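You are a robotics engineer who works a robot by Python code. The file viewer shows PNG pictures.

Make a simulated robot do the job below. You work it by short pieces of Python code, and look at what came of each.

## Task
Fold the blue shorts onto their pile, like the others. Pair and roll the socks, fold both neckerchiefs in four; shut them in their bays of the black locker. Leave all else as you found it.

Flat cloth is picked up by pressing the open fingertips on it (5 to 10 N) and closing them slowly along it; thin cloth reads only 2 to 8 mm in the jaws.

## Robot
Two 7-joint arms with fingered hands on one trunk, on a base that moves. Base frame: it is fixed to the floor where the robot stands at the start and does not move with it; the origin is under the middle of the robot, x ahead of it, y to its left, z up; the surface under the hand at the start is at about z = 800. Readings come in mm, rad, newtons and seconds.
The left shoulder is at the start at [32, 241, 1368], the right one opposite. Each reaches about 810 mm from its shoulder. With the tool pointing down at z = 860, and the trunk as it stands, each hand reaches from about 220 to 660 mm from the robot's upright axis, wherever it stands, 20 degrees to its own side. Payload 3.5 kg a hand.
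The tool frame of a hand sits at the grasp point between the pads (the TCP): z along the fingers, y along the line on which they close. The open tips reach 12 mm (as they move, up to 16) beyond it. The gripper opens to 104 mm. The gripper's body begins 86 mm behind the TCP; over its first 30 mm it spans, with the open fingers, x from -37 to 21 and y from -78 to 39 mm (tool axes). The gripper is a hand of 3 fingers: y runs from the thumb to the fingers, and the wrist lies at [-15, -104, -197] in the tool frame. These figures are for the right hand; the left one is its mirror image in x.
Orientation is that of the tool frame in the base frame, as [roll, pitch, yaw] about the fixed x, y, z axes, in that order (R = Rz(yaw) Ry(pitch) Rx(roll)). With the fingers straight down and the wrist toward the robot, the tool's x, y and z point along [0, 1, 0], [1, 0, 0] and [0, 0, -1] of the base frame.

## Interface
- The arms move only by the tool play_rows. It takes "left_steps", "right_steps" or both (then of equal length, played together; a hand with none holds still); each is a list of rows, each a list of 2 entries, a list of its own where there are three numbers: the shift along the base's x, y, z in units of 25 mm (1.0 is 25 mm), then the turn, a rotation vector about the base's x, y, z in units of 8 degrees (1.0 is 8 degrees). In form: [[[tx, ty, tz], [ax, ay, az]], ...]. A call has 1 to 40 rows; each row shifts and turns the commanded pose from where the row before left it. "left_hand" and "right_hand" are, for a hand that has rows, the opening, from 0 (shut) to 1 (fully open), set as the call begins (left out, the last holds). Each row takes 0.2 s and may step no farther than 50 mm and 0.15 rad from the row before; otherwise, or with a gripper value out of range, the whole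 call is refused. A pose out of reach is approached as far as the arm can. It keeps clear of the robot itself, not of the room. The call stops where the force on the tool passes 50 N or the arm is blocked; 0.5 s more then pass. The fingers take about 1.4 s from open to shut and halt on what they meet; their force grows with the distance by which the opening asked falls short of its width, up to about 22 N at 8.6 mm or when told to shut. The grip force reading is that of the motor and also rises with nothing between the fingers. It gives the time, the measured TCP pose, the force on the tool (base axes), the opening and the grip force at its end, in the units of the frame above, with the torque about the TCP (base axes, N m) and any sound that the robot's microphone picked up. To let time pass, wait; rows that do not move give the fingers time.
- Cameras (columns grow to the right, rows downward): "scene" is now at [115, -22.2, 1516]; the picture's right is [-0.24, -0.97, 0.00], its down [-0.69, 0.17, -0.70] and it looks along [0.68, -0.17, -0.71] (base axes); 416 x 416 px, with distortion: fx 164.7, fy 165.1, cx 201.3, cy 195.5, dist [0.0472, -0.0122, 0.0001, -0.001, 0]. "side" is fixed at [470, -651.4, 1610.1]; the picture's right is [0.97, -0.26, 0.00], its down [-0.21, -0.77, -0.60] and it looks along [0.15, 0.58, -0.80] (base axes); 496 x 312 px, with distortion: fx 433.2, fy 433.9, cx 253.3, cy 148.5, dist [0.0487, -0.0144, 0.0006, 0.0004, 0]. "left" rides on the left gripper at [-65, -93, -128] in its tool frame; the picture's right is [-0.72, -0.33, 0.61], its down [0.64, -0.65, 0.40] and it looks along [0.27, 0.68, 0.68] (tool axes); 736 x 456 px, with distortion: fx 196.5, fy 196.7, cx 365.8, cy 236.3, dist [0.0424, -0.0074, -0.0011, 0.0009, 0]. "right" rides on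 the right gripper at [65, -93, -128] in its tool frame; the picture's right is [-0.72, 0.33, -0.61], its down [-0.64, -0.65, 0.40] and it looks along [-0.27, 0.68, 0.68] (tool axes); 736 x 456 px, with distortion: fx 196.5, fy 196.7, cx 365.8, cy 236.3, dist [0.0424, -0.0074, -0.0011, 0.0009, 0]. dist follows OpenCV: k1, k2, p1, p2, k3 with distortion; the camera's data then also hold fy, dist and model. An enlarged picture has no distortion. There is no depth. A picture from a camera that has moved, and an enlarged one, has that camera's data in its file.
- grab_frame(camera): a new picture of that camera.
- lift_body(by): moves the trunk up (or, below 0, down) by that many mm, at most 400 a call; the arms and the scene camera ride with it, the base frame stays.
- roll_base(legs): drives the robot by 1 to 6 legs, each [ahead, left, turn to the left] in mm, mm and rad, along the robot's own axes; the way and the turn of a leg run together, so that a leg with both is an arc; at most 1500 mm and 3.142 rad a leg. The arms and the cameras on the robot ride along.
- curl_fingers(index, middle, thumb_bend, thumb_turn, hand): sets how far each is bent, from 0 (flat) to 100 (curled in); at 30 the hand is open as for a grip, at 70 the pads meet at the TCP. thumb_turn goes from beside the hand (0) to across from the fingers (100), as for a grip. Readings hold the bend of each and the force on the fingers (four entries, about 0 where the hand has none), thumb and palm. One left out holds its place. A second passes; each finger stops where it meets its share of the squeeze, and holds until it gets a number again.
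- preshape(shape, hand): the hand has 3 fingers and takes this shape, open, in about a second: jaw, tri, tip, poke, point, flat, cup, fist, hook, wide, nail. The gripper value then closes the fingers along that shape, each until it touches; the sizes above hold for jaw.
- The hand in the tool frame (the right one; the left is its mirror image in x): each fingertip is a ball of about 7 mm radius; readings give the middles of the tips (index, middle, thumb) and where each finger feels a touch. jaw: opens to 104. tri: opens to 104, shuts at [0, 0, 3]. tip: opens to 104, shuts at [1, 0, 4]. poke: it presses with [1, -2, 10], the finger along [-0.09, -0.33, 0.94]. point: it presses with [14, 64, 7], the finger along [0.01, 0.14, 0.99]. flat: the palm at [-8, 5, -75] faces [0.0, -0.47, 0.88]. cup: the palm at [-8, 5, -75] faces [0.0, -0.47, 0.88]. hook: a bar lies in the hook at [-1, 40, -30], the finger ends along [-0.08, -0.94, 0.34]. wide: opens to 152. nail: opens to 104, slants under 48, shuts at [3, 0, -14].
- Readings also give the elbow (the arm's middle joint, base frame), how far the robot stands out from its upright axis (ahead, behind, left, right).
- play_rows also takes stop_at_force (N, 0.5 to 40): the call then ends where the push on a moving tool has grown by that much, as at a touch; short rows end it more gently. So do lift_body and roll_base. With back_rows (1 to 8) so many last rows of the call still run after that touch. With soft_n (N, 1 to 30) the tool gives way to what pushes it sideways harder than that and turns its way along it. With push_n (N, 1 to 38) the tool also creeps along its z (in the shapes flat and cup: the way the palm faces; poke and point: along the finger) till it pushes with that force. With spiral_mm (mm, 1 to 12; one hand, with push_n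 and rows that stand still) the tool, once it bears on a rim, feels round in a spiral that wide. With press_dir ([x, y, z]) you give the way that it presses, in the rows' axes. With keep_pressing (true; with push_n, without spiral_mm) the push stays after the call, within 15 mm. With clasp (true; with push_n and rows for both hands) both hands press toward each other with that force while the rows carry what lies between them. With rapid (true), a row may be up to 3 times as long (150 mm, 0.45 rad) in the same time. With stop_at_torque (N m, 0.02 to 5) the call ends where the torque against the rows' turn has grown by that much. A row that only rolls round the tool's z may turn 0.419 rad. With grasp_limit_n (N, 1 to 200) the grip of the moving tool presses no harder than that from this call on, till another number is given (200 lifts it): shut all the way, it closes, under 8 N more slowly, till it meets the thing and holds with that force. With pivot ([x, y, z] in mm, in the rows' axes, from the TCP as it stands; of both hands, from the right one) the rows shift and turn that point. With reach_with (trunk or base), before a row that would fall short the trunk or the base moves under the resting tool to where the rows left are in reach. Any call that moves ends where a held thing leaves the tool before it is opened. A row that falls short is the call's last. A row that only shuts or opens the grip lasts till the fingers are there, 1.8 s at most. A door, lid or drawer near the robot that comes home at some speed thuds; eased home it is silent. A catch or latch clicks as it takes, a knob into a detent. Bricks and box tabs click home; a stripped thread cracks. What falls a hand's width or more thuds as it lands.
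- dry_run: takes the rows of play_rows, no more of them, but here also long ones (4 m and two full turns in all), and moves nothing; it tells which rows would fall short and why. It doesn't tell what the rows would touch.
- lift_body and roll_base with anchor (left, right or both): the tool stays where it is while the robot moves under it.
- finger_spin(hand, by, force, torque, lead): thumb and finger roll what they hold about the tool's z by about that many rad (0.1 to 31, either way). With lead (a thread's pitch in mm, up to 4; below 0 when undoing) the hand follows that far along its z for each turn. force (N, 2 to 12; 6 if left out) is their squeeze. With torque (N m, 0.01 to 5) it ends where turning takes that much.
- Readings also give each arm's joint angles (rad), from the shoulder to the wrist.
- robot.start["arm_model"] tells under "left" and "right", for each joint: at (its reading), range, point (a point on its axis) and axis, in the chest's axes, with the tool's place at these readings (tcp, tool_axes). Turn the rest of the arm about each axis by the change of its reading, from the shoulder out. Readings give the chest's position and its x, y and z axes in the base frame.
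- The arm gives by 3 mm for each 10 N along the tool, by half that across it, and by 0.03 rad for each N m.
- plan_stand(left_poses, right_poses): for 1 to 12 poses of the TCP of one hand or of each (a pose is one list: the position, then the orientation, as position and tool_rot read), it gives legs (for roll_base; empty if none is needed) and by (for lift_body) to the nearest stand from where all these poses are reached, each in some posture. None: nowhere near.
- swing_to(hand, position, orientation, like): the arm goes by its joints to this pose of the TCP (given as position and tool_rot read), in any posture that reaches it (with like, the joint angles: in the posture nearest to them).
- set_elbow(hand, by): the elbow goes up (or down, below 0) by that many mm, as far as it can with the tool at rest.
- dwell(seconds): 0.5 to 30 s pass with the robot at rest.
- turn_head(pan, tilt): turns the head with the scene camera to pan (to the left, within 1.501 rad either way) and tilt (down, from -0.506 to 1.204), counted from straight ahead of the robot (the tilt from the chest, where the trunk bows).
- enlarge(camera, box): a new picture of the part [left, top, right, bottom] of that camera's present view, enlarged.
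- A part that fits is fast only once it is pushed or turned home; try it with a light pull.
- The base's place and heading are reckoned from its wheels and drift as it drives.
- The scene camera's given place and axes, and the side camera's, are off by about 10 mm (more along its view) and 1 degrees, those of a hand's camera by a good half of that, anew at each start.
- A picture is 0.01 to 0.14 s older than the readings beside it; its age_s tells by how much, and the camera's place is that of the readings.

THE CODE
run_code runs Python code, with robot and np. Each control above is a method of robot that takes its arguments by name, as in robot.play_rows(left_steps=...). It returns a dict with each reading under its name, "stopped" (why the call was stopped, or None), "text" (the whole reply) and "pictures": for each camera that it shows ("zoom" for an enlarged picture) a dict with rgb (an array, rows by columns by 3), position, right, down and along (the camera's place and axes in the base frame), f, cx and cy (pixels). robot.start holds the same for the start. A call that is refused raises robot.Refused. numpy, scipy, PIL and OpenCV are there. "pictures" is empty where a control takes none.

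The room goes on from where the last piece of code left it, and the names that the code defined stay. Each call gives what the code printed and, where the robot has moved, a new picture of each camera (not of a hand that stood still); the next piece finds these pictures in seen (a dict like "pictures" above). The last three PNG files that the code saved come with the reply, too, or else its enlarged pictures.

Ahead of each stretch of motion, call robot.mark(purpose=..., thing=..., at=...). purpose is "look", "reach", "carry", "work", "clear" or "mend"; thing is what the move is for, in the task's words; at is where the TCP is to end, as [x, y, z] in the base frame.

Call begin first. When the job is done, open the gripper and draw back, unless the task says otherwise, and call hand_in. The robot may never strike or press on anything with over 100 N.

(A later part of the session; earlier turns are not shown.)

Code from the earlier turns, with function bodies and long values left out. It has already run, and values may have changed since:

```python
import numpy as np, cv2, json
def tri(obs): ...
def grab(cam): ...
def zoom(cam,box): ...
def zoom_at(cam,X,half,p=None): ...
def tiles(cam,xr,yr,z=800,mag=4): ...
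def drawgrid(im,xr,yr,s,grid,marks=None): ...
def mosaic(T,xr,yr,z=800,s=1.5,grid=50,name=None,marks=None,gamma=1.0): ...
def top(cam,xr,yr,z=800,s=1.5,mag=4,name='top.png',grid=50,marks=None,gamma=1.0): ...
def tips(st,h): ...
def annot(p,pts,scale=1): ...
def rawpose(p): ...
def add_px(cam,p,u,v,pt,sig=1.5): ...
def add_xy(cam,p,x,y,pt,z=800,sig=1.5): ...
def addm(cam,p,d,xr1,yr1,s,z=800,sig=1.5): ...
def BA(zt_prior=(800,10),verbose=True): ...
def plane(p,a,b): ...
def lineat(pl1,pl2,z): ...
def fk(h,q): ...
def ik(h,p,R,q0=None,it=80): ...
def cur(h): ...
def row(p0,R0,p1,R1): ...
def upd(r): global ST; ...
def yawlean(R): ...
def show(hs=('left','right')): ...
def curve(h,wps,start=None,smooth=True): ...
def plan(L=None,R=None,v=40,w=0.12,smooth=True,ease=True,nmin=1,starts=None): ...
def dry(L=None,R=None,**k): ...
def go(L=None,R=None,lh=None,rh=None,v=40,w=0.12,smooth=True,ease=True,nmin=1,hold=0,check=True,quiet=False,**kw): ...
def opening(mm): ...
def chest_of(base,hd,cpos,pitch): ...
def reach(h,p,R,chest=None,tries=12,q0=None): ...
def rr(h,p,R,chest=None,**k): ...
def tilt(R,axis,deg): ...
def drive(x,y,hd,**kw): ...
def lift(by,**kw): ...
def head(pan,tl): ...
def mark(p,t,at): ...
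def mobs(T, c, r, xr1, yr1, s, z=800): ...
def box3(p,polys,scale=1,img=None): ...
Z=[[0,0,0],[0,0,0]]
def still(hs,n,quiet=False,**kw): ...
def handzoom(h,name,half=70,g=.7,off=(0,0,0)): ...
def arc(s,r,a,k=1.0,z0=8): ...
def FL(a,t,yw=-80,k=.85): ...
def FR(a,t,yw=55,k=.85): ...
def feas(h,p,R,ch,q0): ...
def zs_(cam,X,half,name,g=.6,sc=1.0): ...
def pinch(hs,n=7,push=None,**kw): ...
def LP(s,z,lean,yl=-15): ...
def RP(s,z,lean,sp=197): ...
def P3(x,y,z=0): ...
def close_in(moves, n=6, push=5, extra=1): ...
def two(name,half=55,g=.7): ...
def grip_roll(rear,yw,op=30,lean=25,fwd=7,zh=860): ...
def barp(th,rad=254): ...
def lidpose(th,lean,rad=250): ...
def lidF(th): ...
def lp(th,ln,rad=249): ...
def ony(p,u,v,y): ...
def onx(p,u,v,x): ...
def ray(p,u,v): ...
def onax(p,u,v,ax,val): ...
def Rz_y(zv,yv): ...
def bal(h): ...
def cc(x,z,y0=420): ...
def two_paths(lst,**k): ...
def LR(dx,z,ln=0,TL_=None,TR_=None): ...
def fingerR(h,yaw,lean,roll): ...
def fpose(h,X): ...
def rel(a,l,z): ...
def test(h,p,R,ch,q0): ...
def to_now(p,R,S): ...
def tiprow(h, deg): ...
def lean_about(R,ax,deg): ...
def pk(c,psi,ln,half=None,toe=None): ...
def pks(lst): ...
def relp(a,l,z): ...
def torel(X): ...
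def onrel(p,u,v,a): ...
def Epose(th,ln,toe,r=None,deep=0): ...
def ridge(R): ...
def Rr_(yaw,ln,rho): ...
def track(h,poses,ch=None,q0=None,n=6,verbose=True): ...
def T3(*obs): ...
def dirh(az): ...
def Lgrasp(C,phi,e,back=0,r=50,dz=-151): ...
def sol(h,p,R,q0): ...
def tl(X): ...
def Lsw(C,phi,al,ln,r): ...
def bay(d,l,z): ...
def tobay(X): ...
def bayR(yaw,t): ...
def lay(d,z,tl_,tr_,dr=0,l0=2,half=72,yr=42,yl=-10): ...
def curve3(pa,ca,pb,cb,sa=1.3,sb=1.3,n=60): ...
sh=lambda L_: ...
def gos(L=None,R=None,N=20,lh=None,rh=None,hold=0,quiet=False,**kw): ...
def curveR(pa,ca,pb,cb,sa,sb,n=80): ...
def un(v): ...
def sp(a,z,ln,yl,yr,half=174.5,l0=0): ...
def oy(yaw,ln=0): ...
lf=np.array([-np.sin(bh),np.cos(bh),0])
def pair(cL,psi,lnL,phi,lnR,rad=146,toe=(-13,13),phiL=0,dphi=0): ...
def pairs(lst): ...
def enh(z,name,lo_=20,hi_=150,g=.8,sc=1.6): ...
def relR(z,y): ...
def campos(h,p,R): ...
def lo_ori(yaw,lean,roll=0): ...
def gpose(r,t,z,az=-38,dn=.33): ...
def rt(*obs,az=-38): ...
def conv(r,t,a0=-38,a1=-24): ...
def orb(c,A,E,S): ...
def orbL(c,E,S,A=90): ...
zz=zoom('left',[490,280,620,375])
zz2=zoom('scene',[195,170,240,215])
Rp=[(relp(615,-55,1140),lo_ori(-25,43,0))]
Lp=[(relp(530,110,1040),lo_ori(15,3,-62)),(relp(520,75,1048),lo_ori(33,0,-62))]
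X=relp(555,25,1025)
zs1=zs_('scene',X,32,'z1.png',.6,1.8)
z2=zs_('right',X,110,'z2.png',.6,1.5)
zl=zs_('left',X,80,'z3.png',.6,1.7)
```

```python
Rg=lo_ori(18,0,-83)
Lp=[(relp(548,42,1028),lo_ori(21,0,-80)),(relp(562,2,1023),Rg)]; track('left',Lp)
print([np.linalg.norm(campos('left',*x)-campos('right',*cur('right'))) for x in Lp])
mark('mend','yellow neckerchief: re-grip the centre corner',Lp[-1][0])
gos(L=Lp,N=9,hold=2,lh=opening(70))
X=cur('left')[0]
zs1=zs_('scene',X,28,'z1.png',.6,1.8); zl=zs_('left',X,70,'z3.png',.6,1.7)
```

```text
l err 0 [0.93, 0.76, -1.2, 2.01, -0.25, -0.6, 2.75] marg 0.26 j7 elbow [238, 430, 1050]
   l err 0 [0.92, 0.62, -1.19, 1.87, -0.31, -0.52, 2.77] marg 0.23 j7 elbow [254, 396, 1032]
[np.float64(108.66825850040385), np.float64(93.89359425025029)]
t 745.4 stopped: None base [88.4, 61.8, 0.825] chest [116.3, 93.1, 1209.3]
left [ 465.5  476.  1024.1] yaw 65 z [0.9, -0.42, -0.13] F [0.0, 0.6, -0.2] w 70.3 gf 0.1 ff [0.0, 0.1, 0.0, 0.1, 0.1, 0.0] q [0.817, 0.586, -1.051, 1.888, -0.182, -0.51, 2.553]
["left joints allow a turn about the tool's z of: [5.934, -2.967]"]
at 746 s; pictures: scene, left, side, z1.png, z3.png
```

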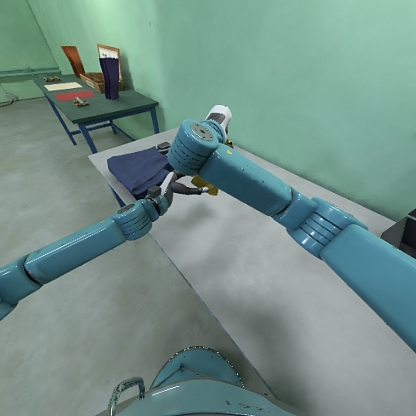

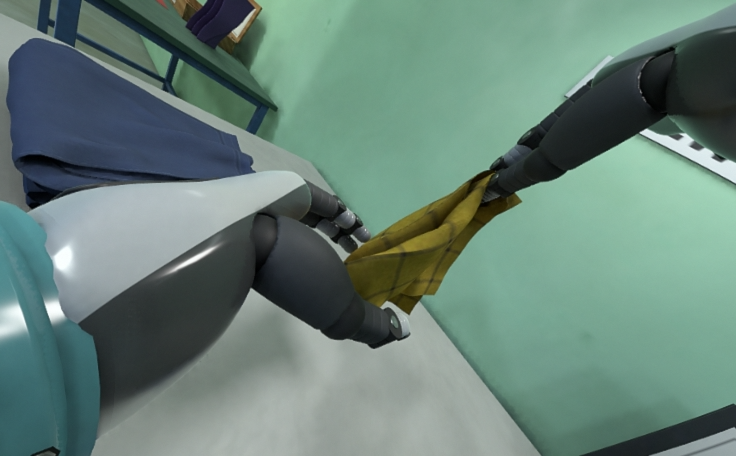

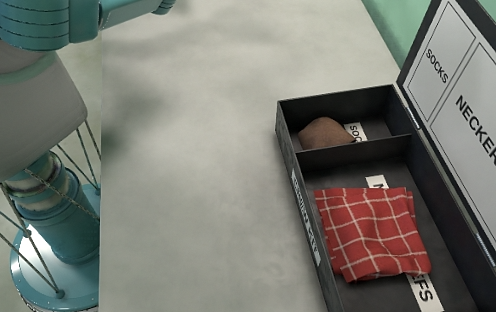

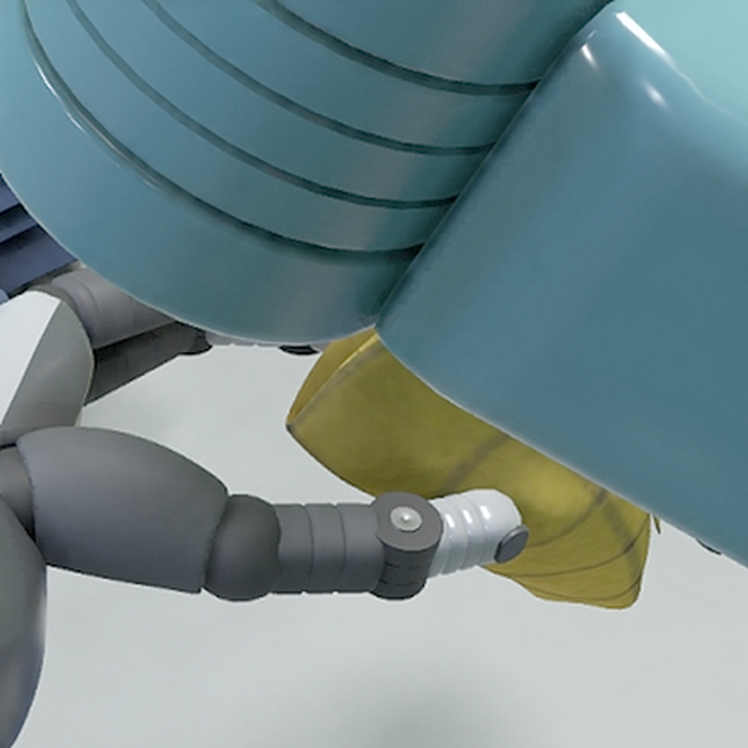

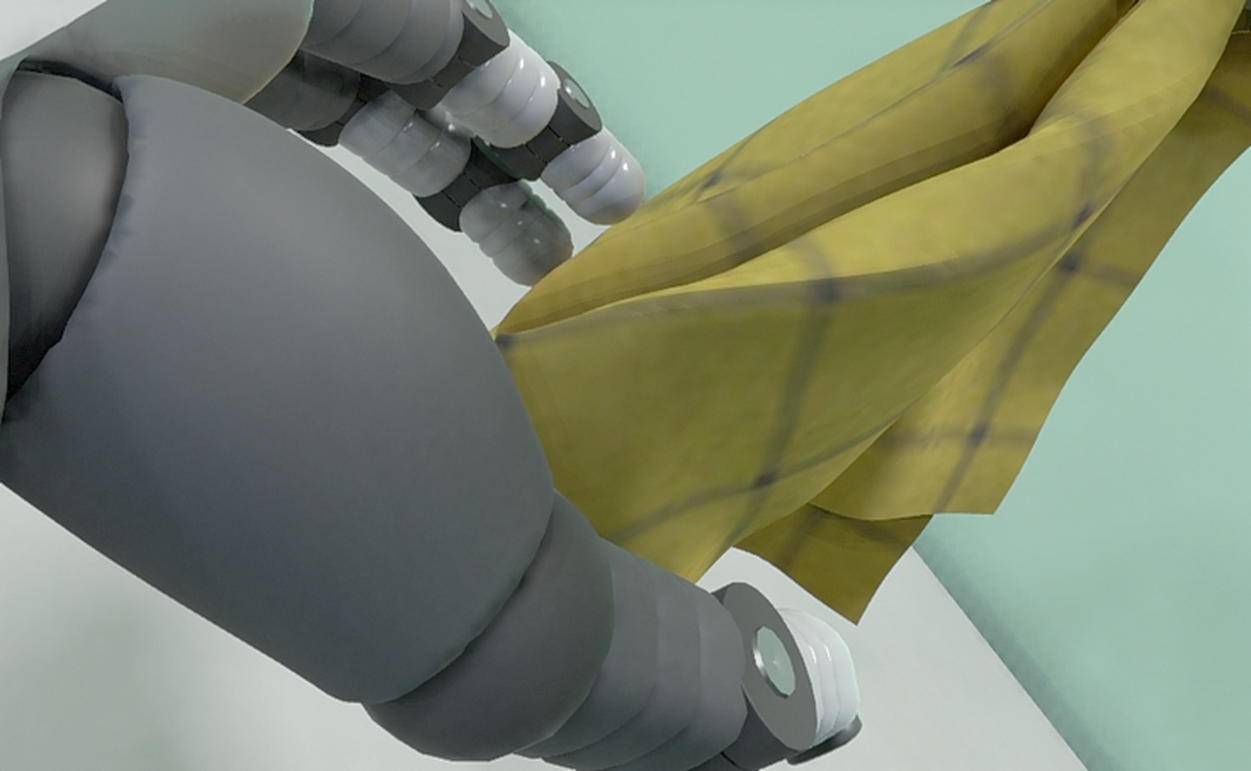

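```python
still(['left'],9,left_hand=0)
X=cur('left')[0]
zs1=zs_('scene',X,28,'z1.png',.6,1.8); zl=zs_('left',X,70,'z3.png',.6,1.7); z2=zs_('right',X,130,'z2.png',.6,1.5)
print(np.linalg.norm(cur('left')[0]-cur('right')[0]))
```

```text
t 749.5 stopped: None base [88.4, 61.8, 0.825] chest [116.3, 93.1, 1209.3]
left [ 465.4  476.2 1024.2] yaw 65 z [0.9, -0.41, -0.13] F [0.2, -0.1, 0.5] w 0.1 gf 22.2 ff [0.0, 0.0, 0.1, 0.1, 0.1, 0.0] q [0.817, 0.588, -1.051, 1.888, -0.182, -0.51, 2.553]
["left joints allow a turn about the tool's z of: [5.934, -2.967]"]
140.43571483066552
at 750 s; pictures: scene, left, side, z1.png, z3.png, z2.png
```

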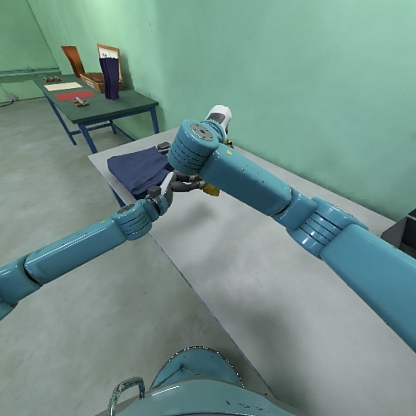

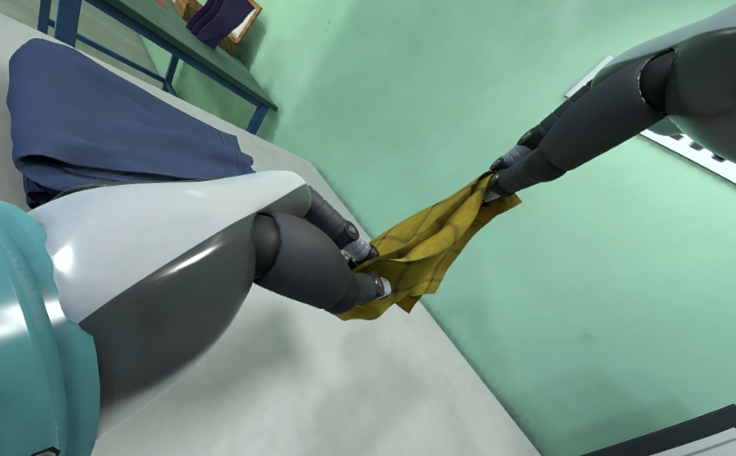

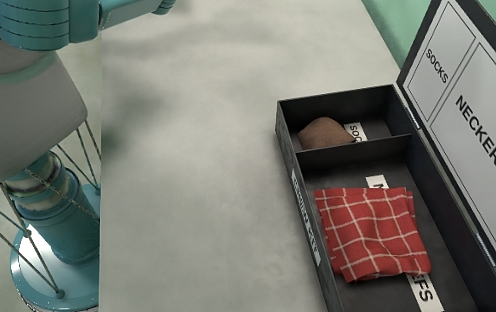

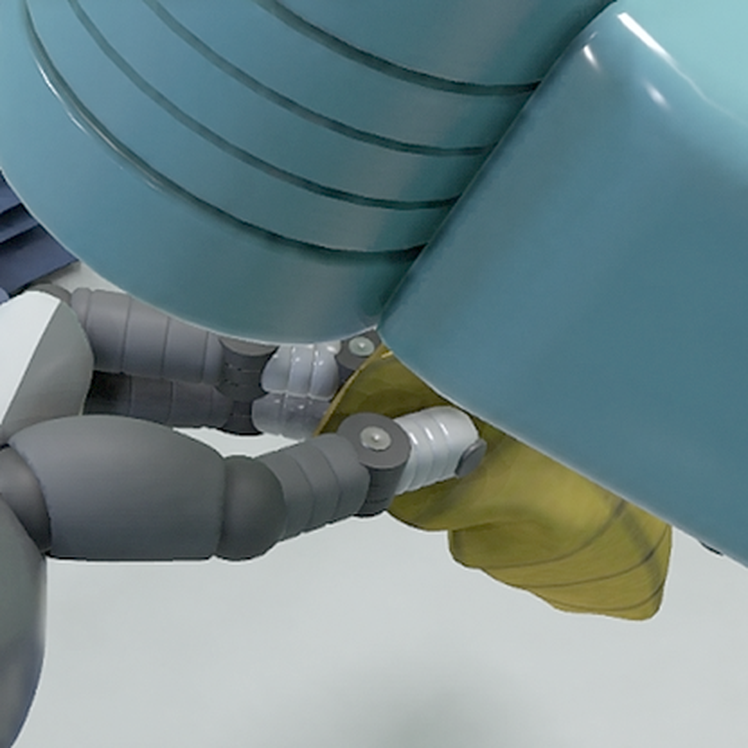

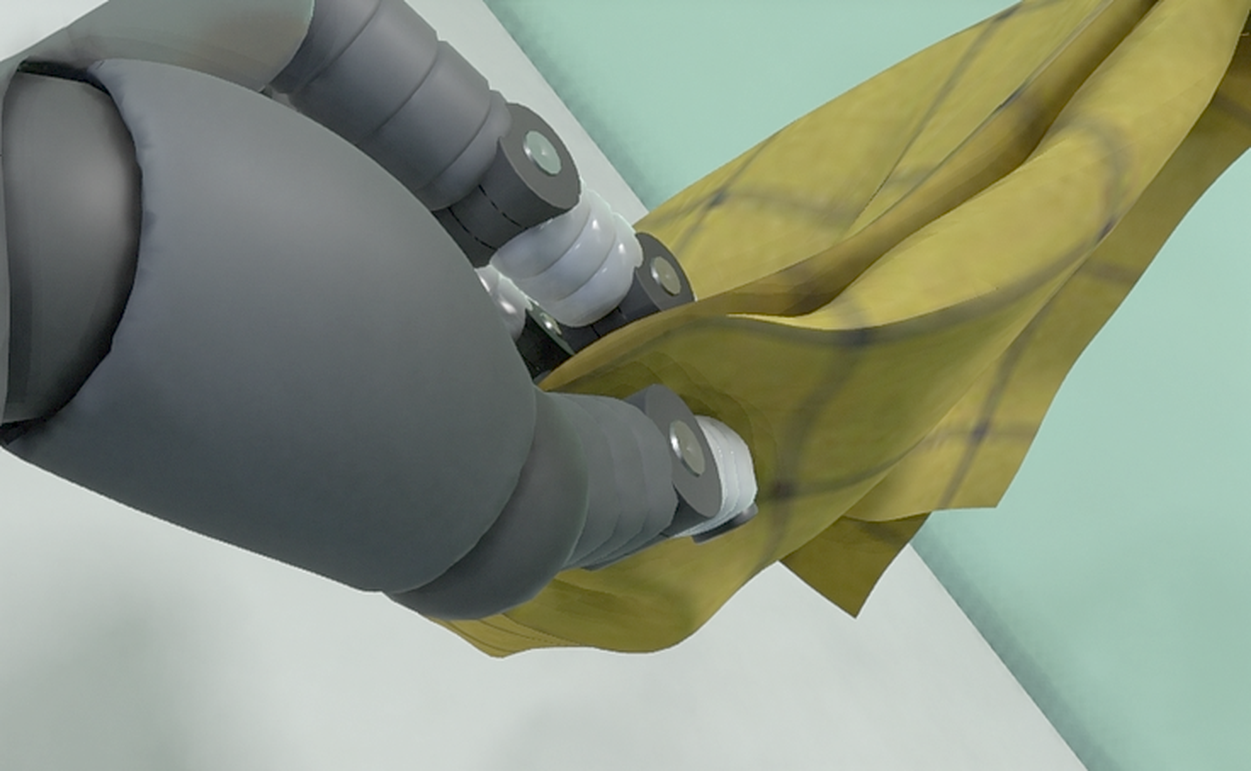

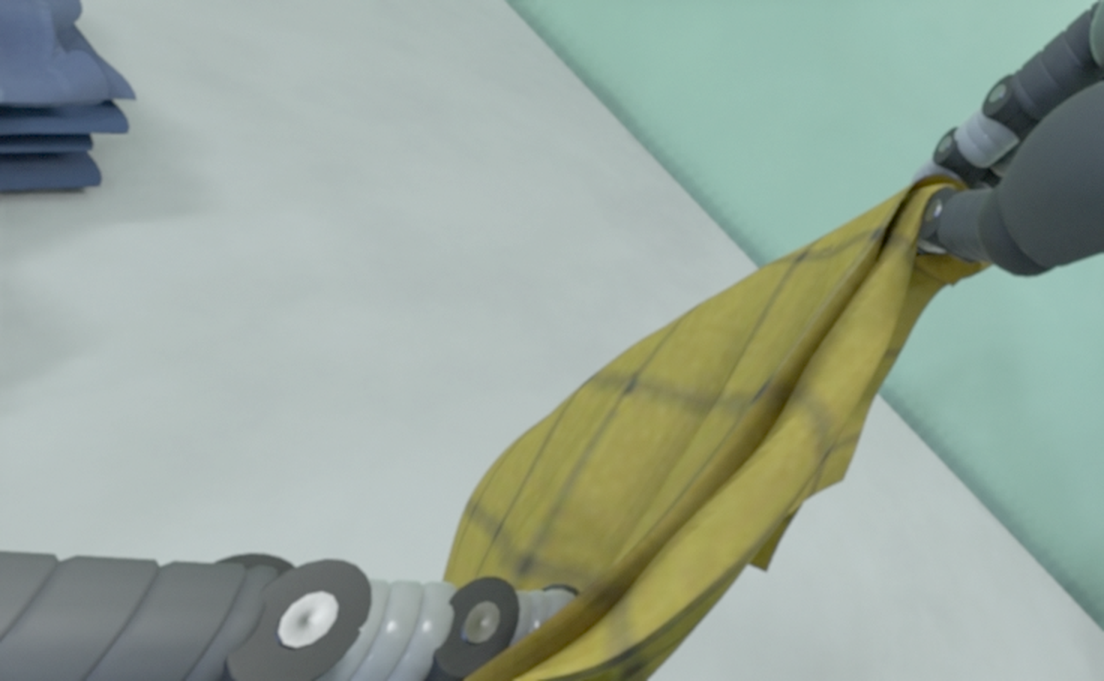

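```python
def tl_ori(yaw,roll,tilt_): return lean_about(lo_ori(yaw,0,roll),-lf,tilt_)
def orbA(c,A,E,S): return orbL(c,E,S,A)
cs=[(600,-62,1137),(575,-68,1131),(552,-70,1125)]
Rp=[(relp(*cs[0]),lo_ori(-14,44,0)),(relp(*cs[1]),lo_ori(-2,44,0)),(relp(*cs[2]),tl_ori(8,0,44))]
Lp=[(orbA(cs[0],117,-42,140),tl_ori(12,-70,8)),(orbA(cs[1],100,-20,140),tl_ori(3,-50,25)),(orbA(cs[2],90,0,140),tl_ori(-5,-28,42))]
track('left',Lp);track('right',Rp)
print([round(np.linalg.norm(campos('left',*a)-campos('right',*b))) for a,b in zip(Lp,Rp)])
mark('work','yellow neckerchief: swing the closed edge level',Lp[-1][0])
gos(L=Lp,R=Rp,N=18,hold=4)
c=(cur('left')[0]+cur('right')[0])/2; print(torel(cur('left')[0]),torel(cur('right')[0]))
zs1=zs_('scene',c-[0,0,90],50,'z1.png',.6,1.8); z2=zs_('right',c-[0,0,90],190,'z2.png',.6,1.5); zl=zs_('left',c-[0,0,90],190,'z3.png',.6,1.5)
```

```text
l err 0 [1.06, 0.77, -1.23, 1.96, 0.02, -0.49, 2.39] marg 0.55 j4 elbow [256, 432, 1074]
   l err 0 [1.4, 0.9, -1.44, 2.06, 0.16, -0.55, 2.06] marg 0.45 j4 elbow [263, 460, 1148]
   l err 0 [1.61, 0.85, -1.54, 2.2, 0.11, -0.91, 1.76] marg 0.31 j4 elbow [280, 450, 1187]
   r err 0 [1.2, 0.17, -1.03, 1.87, -0.32, -1.76, 1.06] marg 0.25 j6 elbow [335, -267, 1077]
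   r err 0 [1.13, 0.33, -0.99, 2.09, -0.19, -1.62, 1.02] marg 0.39 j6 elbow [318, -315, 1063]
   r err 0 [1.11, 0.43, -1.0, 2.21, -0.1, -1.56, 0.94] marg 0.31 j4 elbow [308, -343, 1064]
[84, 111, 102]
t 754.5 stopped: None base [88.4, 61.8, 0.825] chest [116.3, 93.1, 1209.3]
left [ 411.5  515.7 1124.4] yaw 41 z [0.72, 0.09, -0.68] F [0.3, -0.3, 0.8] w 0.1 gf 22.0 ff [0.0, 0.0, 0.1, 0.0, 0.1, 0.0] q [1.59, 0.848, -1.524, 2.197, 0.122, -0.909, 1.747]
right [ 512.6  419.8 1124.8] yaw 58 z [0.47, 0.51, -0.72] F [0.0, 0.0, -0.3] w 0.0 gf 21.9 ff [0.0, 0.0, 0.0, 0.0, 0.0, 0.1] q [1.114, 0.424, -0.993, 2.211, -0.093, -1.569, 0.929]
["left joints allow a turn about the tool's z of: [5.76, -1.92]", "right joints allow a turn about the tool's z of: [1.396, -4.538]"]
[ 552.7   70.7 1124.4] [ 550.8  -68.7 1124.8]
at 756 s; pictures: scene, right, left, side, z1.png, z2.png, z3.png
```

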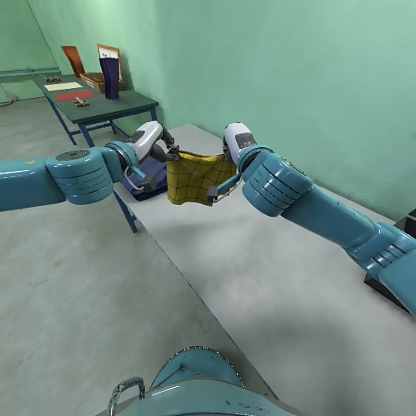

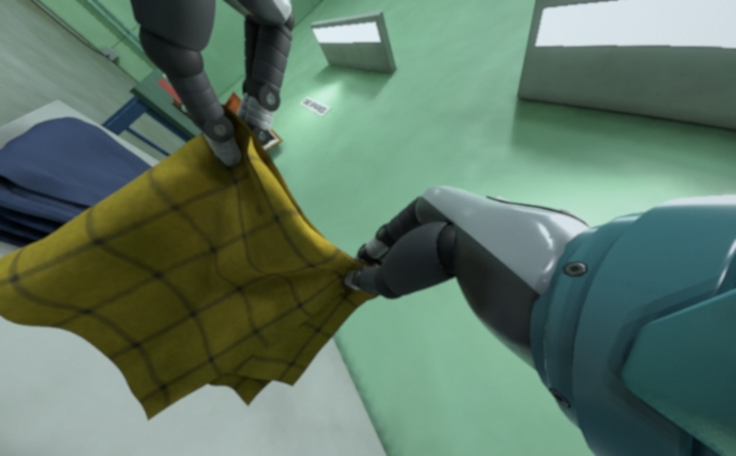

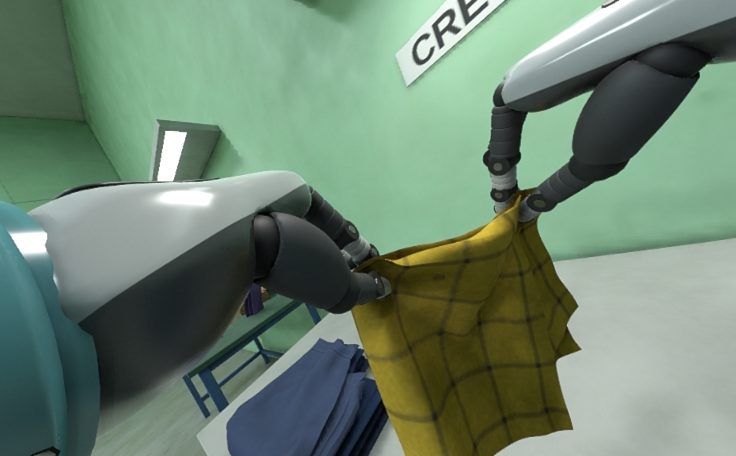

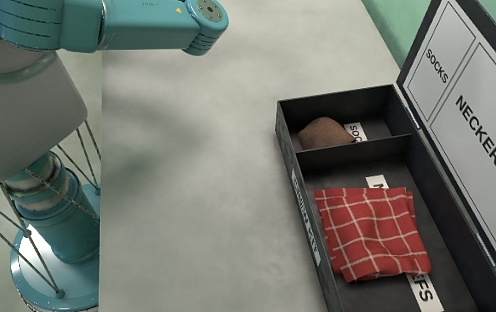

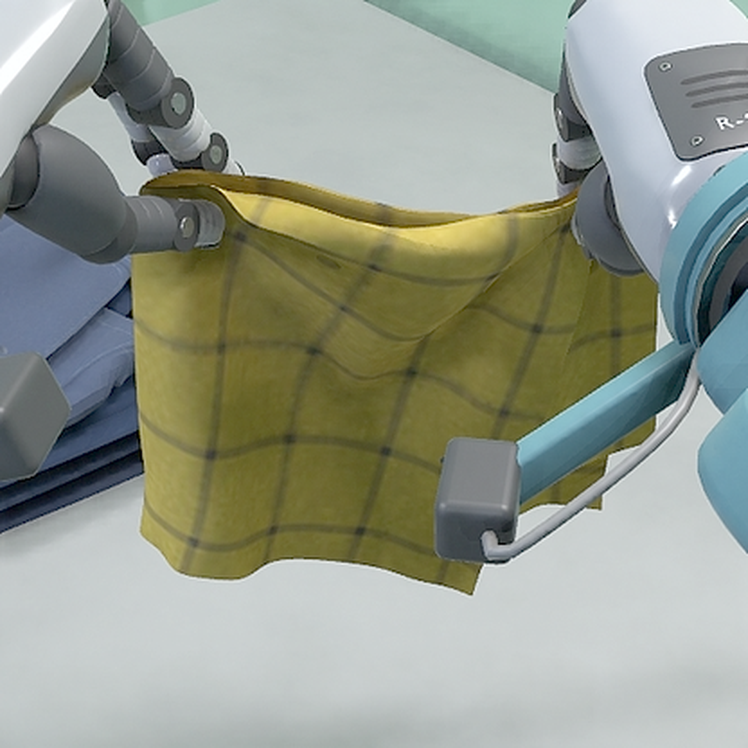

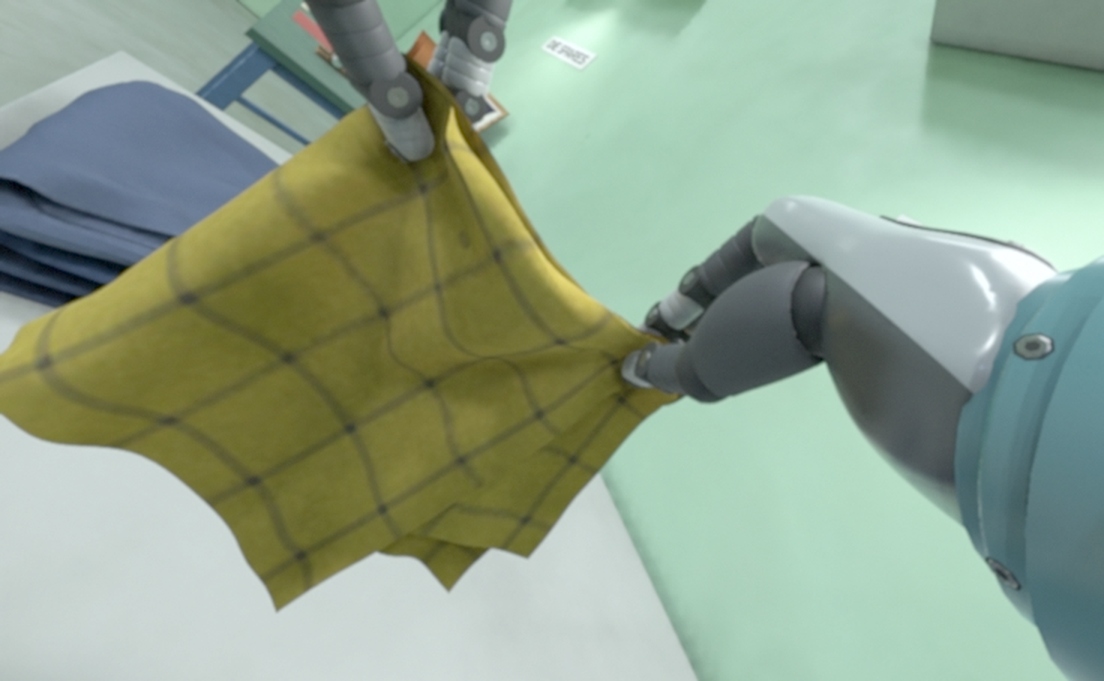

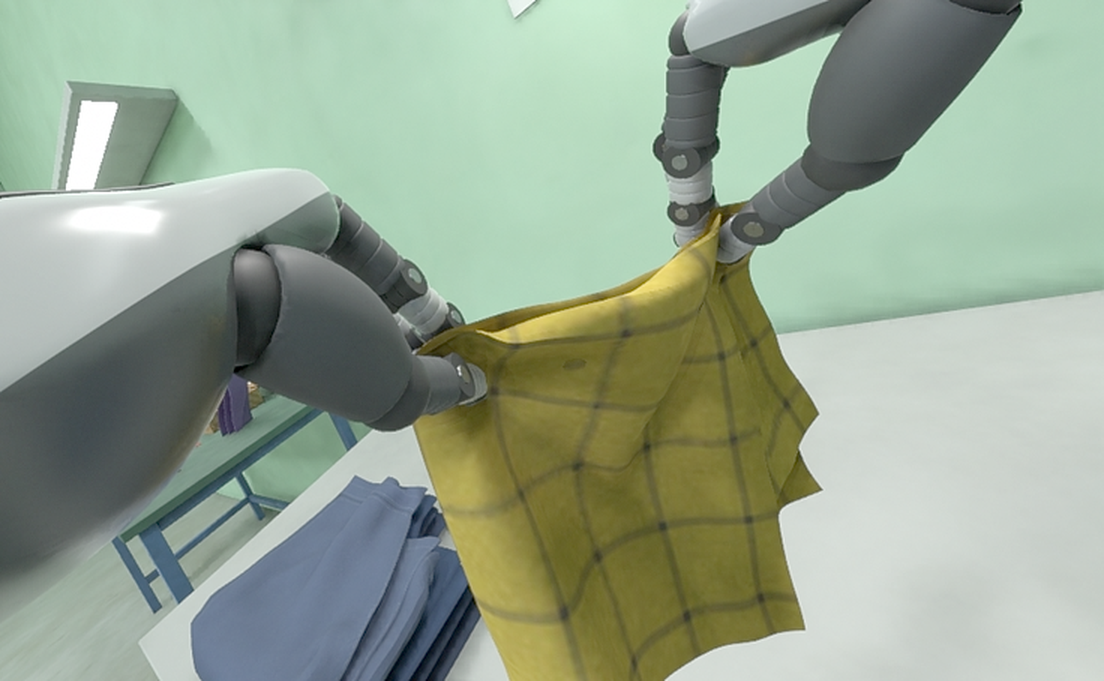

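```python
for n,a,b in (('c1',(804,629),(278,609)),('c2',(821,490),(449,589)),('c3',(819,413),(528,557)),('n44',(762,597),(302,555)),('n43',(687,617),(253,481)),('n42',(634,664),(172,421)),('n31',(564,614),(190,298)),('n32',(598,556),(289,357)),('n33',(663,526),(350,429)),('n34',(750,519),(383,510)),('n21',(521,495),(320,238)),('n22',(578,466),(385,313)),('n24',(735,438),(460,461)),('n14',(724,356),(540,413)),('top2',(627,334),(497,256)),('L2 n',(785,404),(527,520))):
    print(n,T3((zl,a[0]/1.5,a[1]/1.5),(z2,b[0]/1.5,b[1]/1.5)))
```

```text
c1 (array([545., -38., 918.]), [1.2, 1.2])
c2 (array([561., -92., 958.]), [0.8, 0.8])
c3 (array([ 562., -110.,  997.]), [0.3, 0.3])
n44 (array([552., -27., 938.]), [0.9, 0.9])
n43 (array([556.,  12., 947.]), [0.9, 0.9])
n42 (array([546.,  50., 958.]), [1.2, 1.2])
n31 (array([ 532.,   71., 1014.]), [0.9, 0.9])
n32 (array([ 558.,   42., 1000.]), [0.6, 0.6])
n33 (array([565.,   1., 987.]), [0.3, 0.3])
n34 (array([552., -38., 978.]), [0.5, 0.5])
n21 (array([ 550.,   65., 1054.]), [0.4, 0.4])
n22 (array([ 567.,   30., 1040.]), [0.4, 0.4])
n24 (array([ 551.,  -45., 1021.]), [0.3, 0.3])
n14 (array([ 549.,  -53., 1064.]), [0.2, 0.2])
top2 (array([ 521.,    6., 1110.]), [0.3, 0.3])
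L2 n (array([ 567.,  -96., 1008.]), [0.3, 0.3])
at 756 s; pictures: none, as the robot has not moved
```

```python
for cLn,yw,ln in (((600,55,1110),-20,15),((600,55,1110),-25,8),((620,60,1105),-15,15)):
    print(cLn,yw,ln)
    Lp=[(relp(575,62,1118),tl_ori(-12,-14,28)),(relp(*cLn),lo_ori(yw,ln,0))]; track('left',Lp)
    Rp=[(orbL((575,62,1118),-28,140,-96),lo_ori(0,22,30)),(orbL(cLn,-56,140,-108),lo_ori(-15,4,62))]; track('right',Rp+[(Rp[-1][0]-lf*50,lo_ori(-25,0,72))])
```

```text
(600, 55, 1110) -20 15
   l err 0 [1.84, 0.67, -1.63, 2.0, 0.63, -1.02, 1.43] marg 0.51 j4 elbow [312, 407, 1242]
   l err 0 [1.94, 0.52, -1.68, 1.71, 1.02, -1.0, 1.06] marg 0.80 j4 elbow [329, 367, 1271]
   r err 0 [0.87, 0.42, -0.71, 2.08, 0.25, -1.36, 1.24] marg 0.43 j4 elbow [270, -344, 1012]
   r err 0 [0.59, 0.31, -0.57, 1.88, 0.33, -0.88, 1.46] marg 0.63 j4 elbow [216, -316, 957]
   r err 0 [0.43, 0.35, -0.44, 1.93, 0.32, -0.71, 1.54] marg 0.58 j4 elbow [174, -332, 941]
(600, 55, 1110) -25 8
   l err 0 [1.84, 0.67, -1.63, 2.0, 0.63, -1.02, 1.43] marg 0.51 j4 elbow [312, 407, 1242]
   l err 0 [1.97, 0.48, -1.68, 1.57, 1.28, -0.98, 0.8] marg 0.88 j2 elbow [332, 356, 1279]
   r err 0 [0.87, 0.42, -0.71, 2.08, 0.25, -1.36, 1.24] marg 0.43 j4 elbow [270, -344, 1012]
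   r err 0 [0.59, 0.31, -0.57, 1.88, 0.33, -0.88, 1.46] marg 0.63 j4 elbow [216, -316, 957]
   r err 0 [0.43, 0.35, -0.44, 1.93, 0.32, -0.71, 1.54] marg 0.58 j4 elbow [174, -332, 941]
(620, 60, 1105) -15 15
   l err 0 [1.84, 0.67, -1.63, 2.0, 0.63, -1.02, 1.43] marg 0.51 j4 elbow [312, 407, 1242]
   l err 0 [1.92, 0.48, -1.68, 1.63, 0.99, -1.03, 1.11] marg 0.88 j2 elbow [335, 355, 1267]
   r err 0 [0.87, 0.42, -0.71, 2.08, 0.25, -1.36, 1.24] marg 0.43 j4 elbow [270, -344, 1012]
   r err 0 [0.64, 0.28, -0.58, 1.78, 0.35, -0.84, 1.43] marg 0.68 j2 elbow [228, -307, 962]
   r err 0 [0.48, 0.32, -0.45, 1.83, 0.33, -0.68, 1.51] marg 0.68 j4 elbow [189, -323, 944]
at 756 s; pictures: none, as the robot has not moved
```

```python
cLn=(600,55,1110)
Lp=[(relp(575,62,1118),tl_ori(-9,-14,24)),(relp(*cLn),lo_ori(-12,5,0))]; track('left',Lp)
Rp=[(orbL((575,62,1118),-28,140,-96),lo_ori(0,22,30)),(orbL(cLn,-54,140,-102),lo_ori(-10,4,60))]
mark('mend','yellow neckerchief: re-grip the closed ridges on their middle line',Rp[-1][0])
gos(L=Lp,R=Rp,N=16,quiet=True)
r=upd(robot.play_rows(right_steps=[Z]*2,right_hand=opening(50)))
pR,RR_=cur('right')
gos(R=[(pR-RR_[:,2]*40,RR_),(pR-lf*72+[0,0,5],lo_ori(-12,2,68))],N=8,rh=opening(90),hold=4); show(['left'])
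cL=cur('left')[0]; X=cL-lf*70-[0,0,120]
zs1=zs_('scene',X,42,'z1.png',.6,1.8); z2=zs_('right',X,110,'z2.png',.6,1.7); zl=zs_('left',X,110,'z3.png',.6,1.7)
```

```text
l err 0 [1.86, 0.65, -1.61, 1.97, 0.72, -1.06, 1.44] marg 0.54 j4 elbow [315, 402, 1247]
   l err 0 [1.96, 0.4, -1.64, 1.54, 1.2, -1.18, 1.03] marg 0.81 j2 elbow [340, 334, 1280]
t 763.5 stopped: None base [88.4, 61.8, 0.825] chest [116.4, 93.9, 1210.2]
right [ 557.1  425.3 1003. ] yaw 34 z [-0.51, 0.77, -0.38] F [-0.6, -0.5, -0.5] w 87.6 gf 0.0 ff [0.1, 0.0, 0.0, 0.1, 0.1, 0.0] q [0.578, 0.536, -0.456, 1.812, 0.846, -0.684, 1.189]
["right joints allow a turn about the tool's z of: [2.793, -0.349]"]
t 763.5 stopped: None base [88.4, 61.8, 0.825] chest [116.4, 93.9, 1210.2]
left [ 456.7  538.7 1111.5] yaw 35 z [0.07, 0.05, -1.0] F [0.5, -0.3, -1.1] w 0.1 gf 22.0 ff [0.0, 0.0, 0.0, 0.0, 0.0, 0.0] q [1.958, 0.396, -1.642, 1.531, 1.204, -1.187, 1.028]
["right joints allow a turn about the tool's z of: [2.793, -0.349]"]
at 764 s; pictures: scene, right, left, side, z1.png, z2.png, z3.png
```

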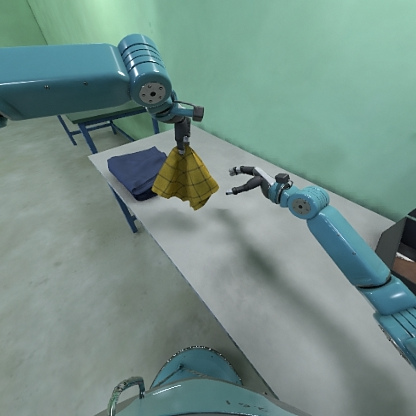

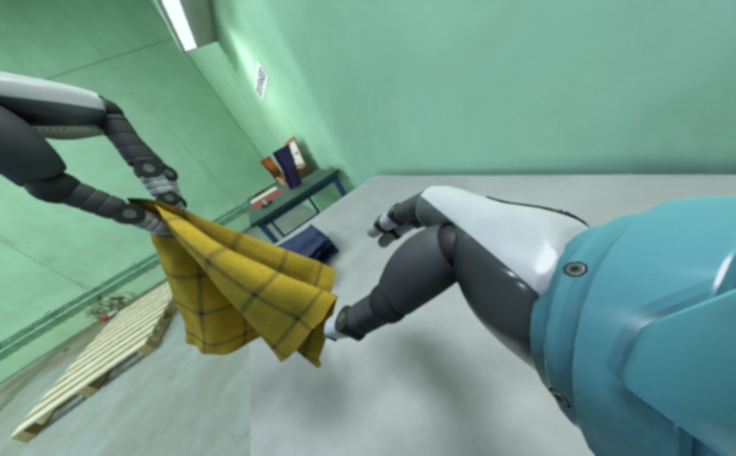

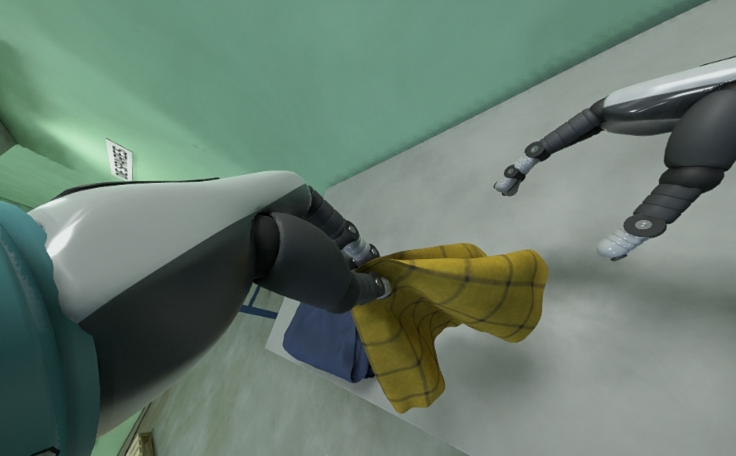

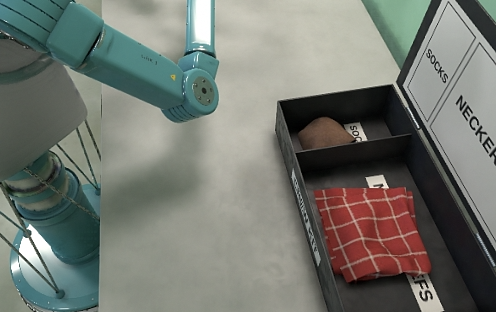

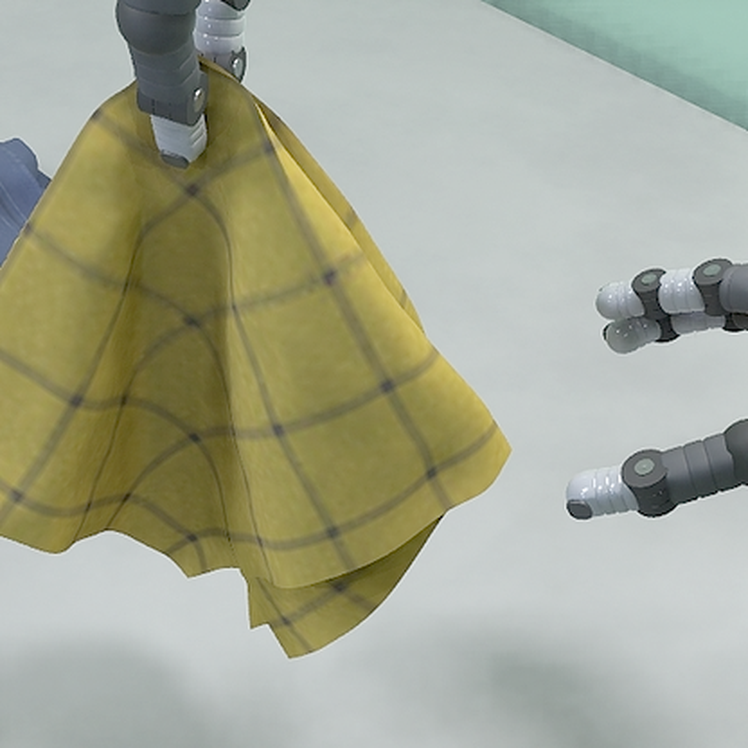

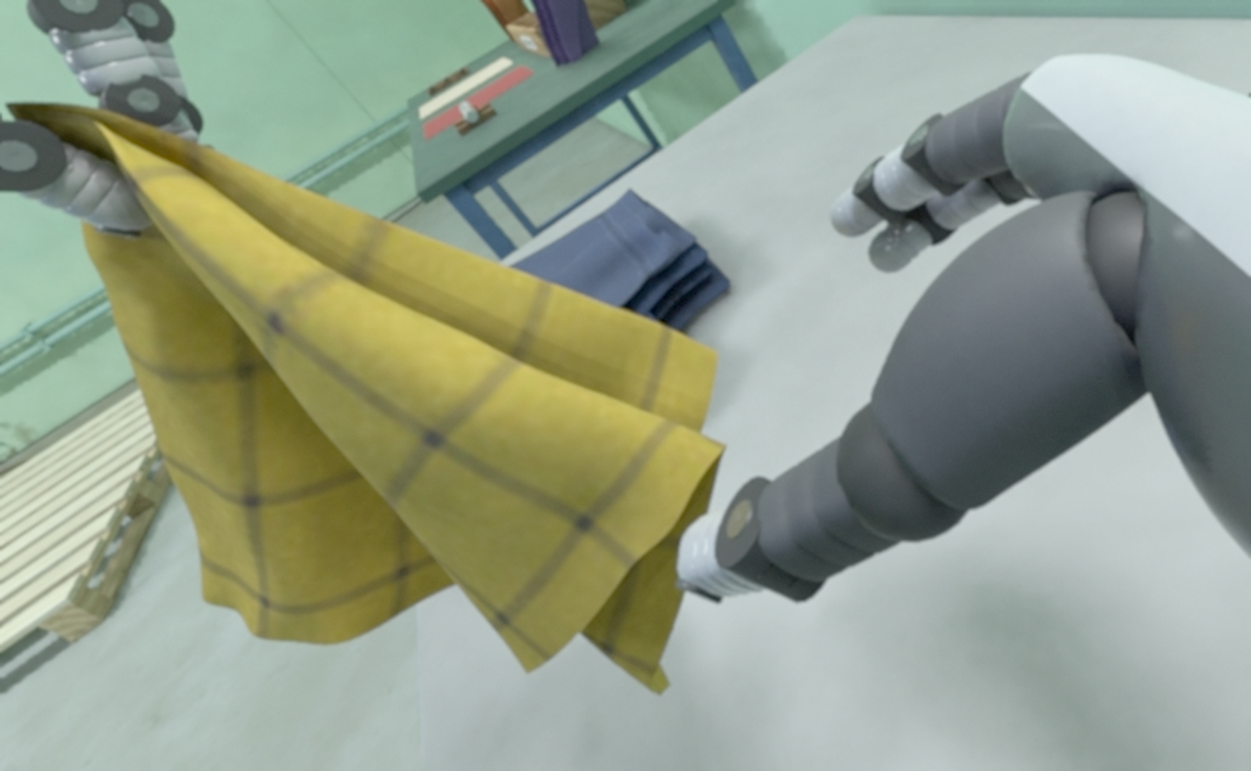

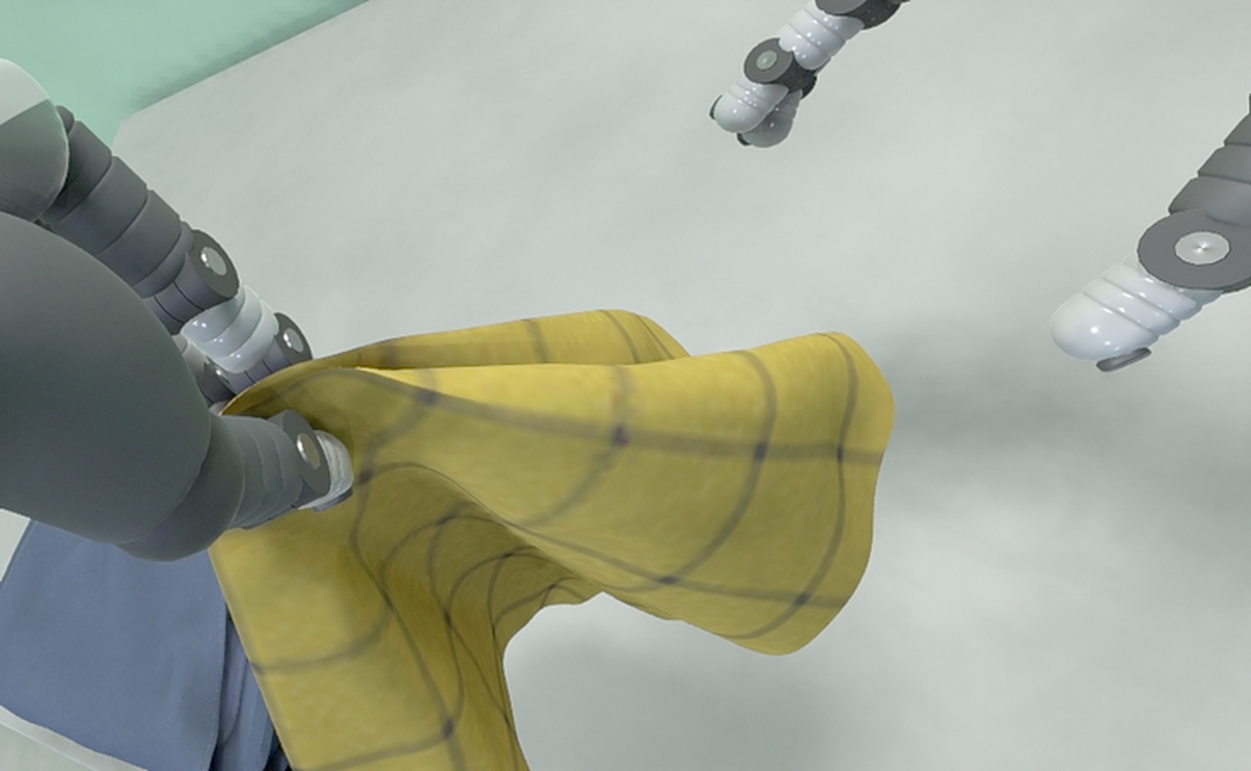

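```python
s=1.7
P={}
for n,a,b in (('mid4',(840,454),(584,523)),('mid3',(762,452),(433,438)),('mid2',(620,436),(276,322)),('mid end',(882,458),(634,562)),('out1_4',(802,599),(503,620)),('in crest4',(845,338),(672,425)),('in tip',(885,385),(722,447)),('far4',(610,311),(667,328)),('far tip',(640,318),(716,352)),('far3',(530,320),(548,283))):
    X,e=tri([(zl,a[0]/s,a[1]/s),(z2,b[0]/s,b[1]/s)]); P[n]=torel(X); print(n,P[n].round(),e)
print(T3((zs1,432/1.8,472/1.8),(z2,584/s,523/s)),T3((zs1,333/1.8,533/1.8),(z2,503/s,620/s)))
print(torel(cL),torel(cur('right')[0]))
zz=zoom('right',[280,240,350,330]); enh(zz,'z1.png',10,170,sc=1.8)
```

```text
mid4 [552. -31. 993.] [0.0, 0.0]
mid3 [ 553.  -14. 1031.] [0.1, 0.1]
mid2 [ 561.    6. 1070.] [0.1, 0.1]
mid end [548. -39. 979.] [0.0, 0.0]
out1_4 [539.   4. 975.] [0.1, 0.1]
in crest4 [ 569.  -57. 1001.] [1.4, 1.4]
in tip [566. -60. 984.] [8.3, 8.3]
far4 [625. -30. 993.] [1.7, 1.7]
far tip [627. -38. 975.] [0.4, 0.4]
far3 [ 622.   -7. 1027.] [2.9, 2.9]
(array([547., -36., 994.]), [3.4, 3.4]) (array([535.,  -1., 976.]), [3.8, 3.8])
[ 600.2   53.1 1111.5] [ 585.   -97.6 1003. ]
at 764 s; pictures: z1.png
```

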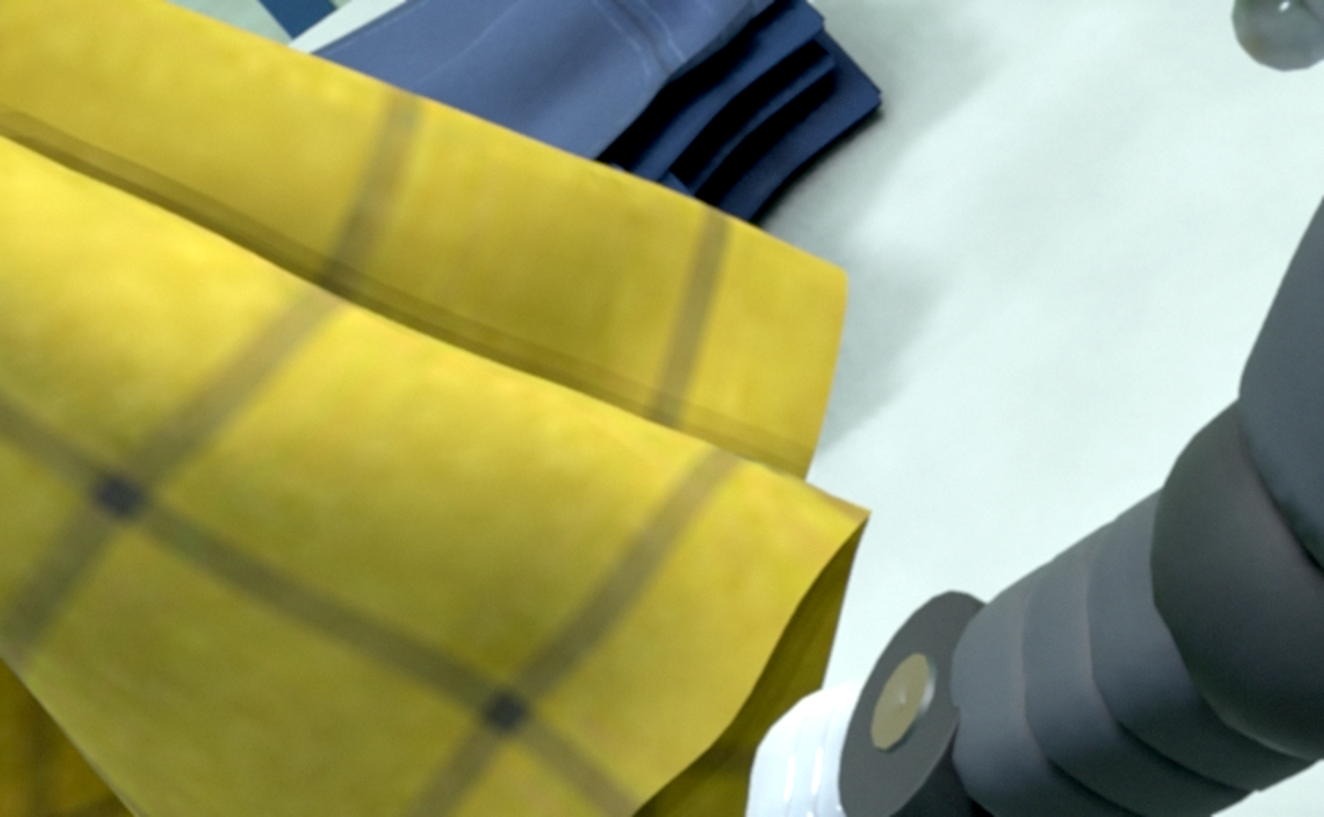

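```python
zv=np.array([0.84,0.49,-0.24]); yv=np.array([0.54,-0.78,0.31]); Rg=relR(zv,yv); G=np.array([560,-23,997.])
Rp=[(relp(548,-86,1008),lo_ori(-34,8,70)),(relp(*(G-42*zv)),Rg),(relp(*G),Rg)]; track('right',Rp)
print([round(np.linalg.norm(campos('left',*cur('left'))-campos('right',*b))) for b in Rp])
mark('mend','yellow neckerchief: even out the near ridge',Rp[-1][0])
gos(R=Rp,N=15,rh=opening(102),hold=2)
X=cur('right')[0]
zs1=zs_('scene',X,30,'z1.png',.6,1.8); z2=zs_('right',X,85,'z2.png',.6,1.7); zl=zs_('left',X,80,'z3.png',.6,1.7)
```

```text
r err 0 [0.23, 0.08, -0.35, 2.15, -0.19, -0.92, 1.59] marg 0.37 j4 elbow [122, -254, 911]
   r err 0 [-0.02, -0.29, -0.43, 2.02, -1.06, -0.53, 1.81] marg 0.12 j2 elbow [48, -143, 921]
   r err 0 [0.08, -0.36, -0.38, 1.84, -1.16, -0.48, 1.9] marg 0.04 j2 elbow [78, -123, 928]
[179, 201, 191]
t 767.0 stopped: None base [88.4, 61.8, 0.825] chest [115.6, 93.4, 1208.5]
right [485.  457.2 995.9] yaw -8 z [0.2, 0.95, -0.23] F [-0.9, -0.3, -0.4] w 96.1 gf 0.0 ff [0.0, 0.0, 0.0, 0.1, 0.1, 0.0] q [0.365, 0.073, -0.777, 1.848, -1.052, -0.981, 2.269]
["right joints allow a turn about the tool's z of: [0.349, -6.283]"]
at 767 s; pictures: scene, right, side, z1.png, z2.png, z3.png
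```

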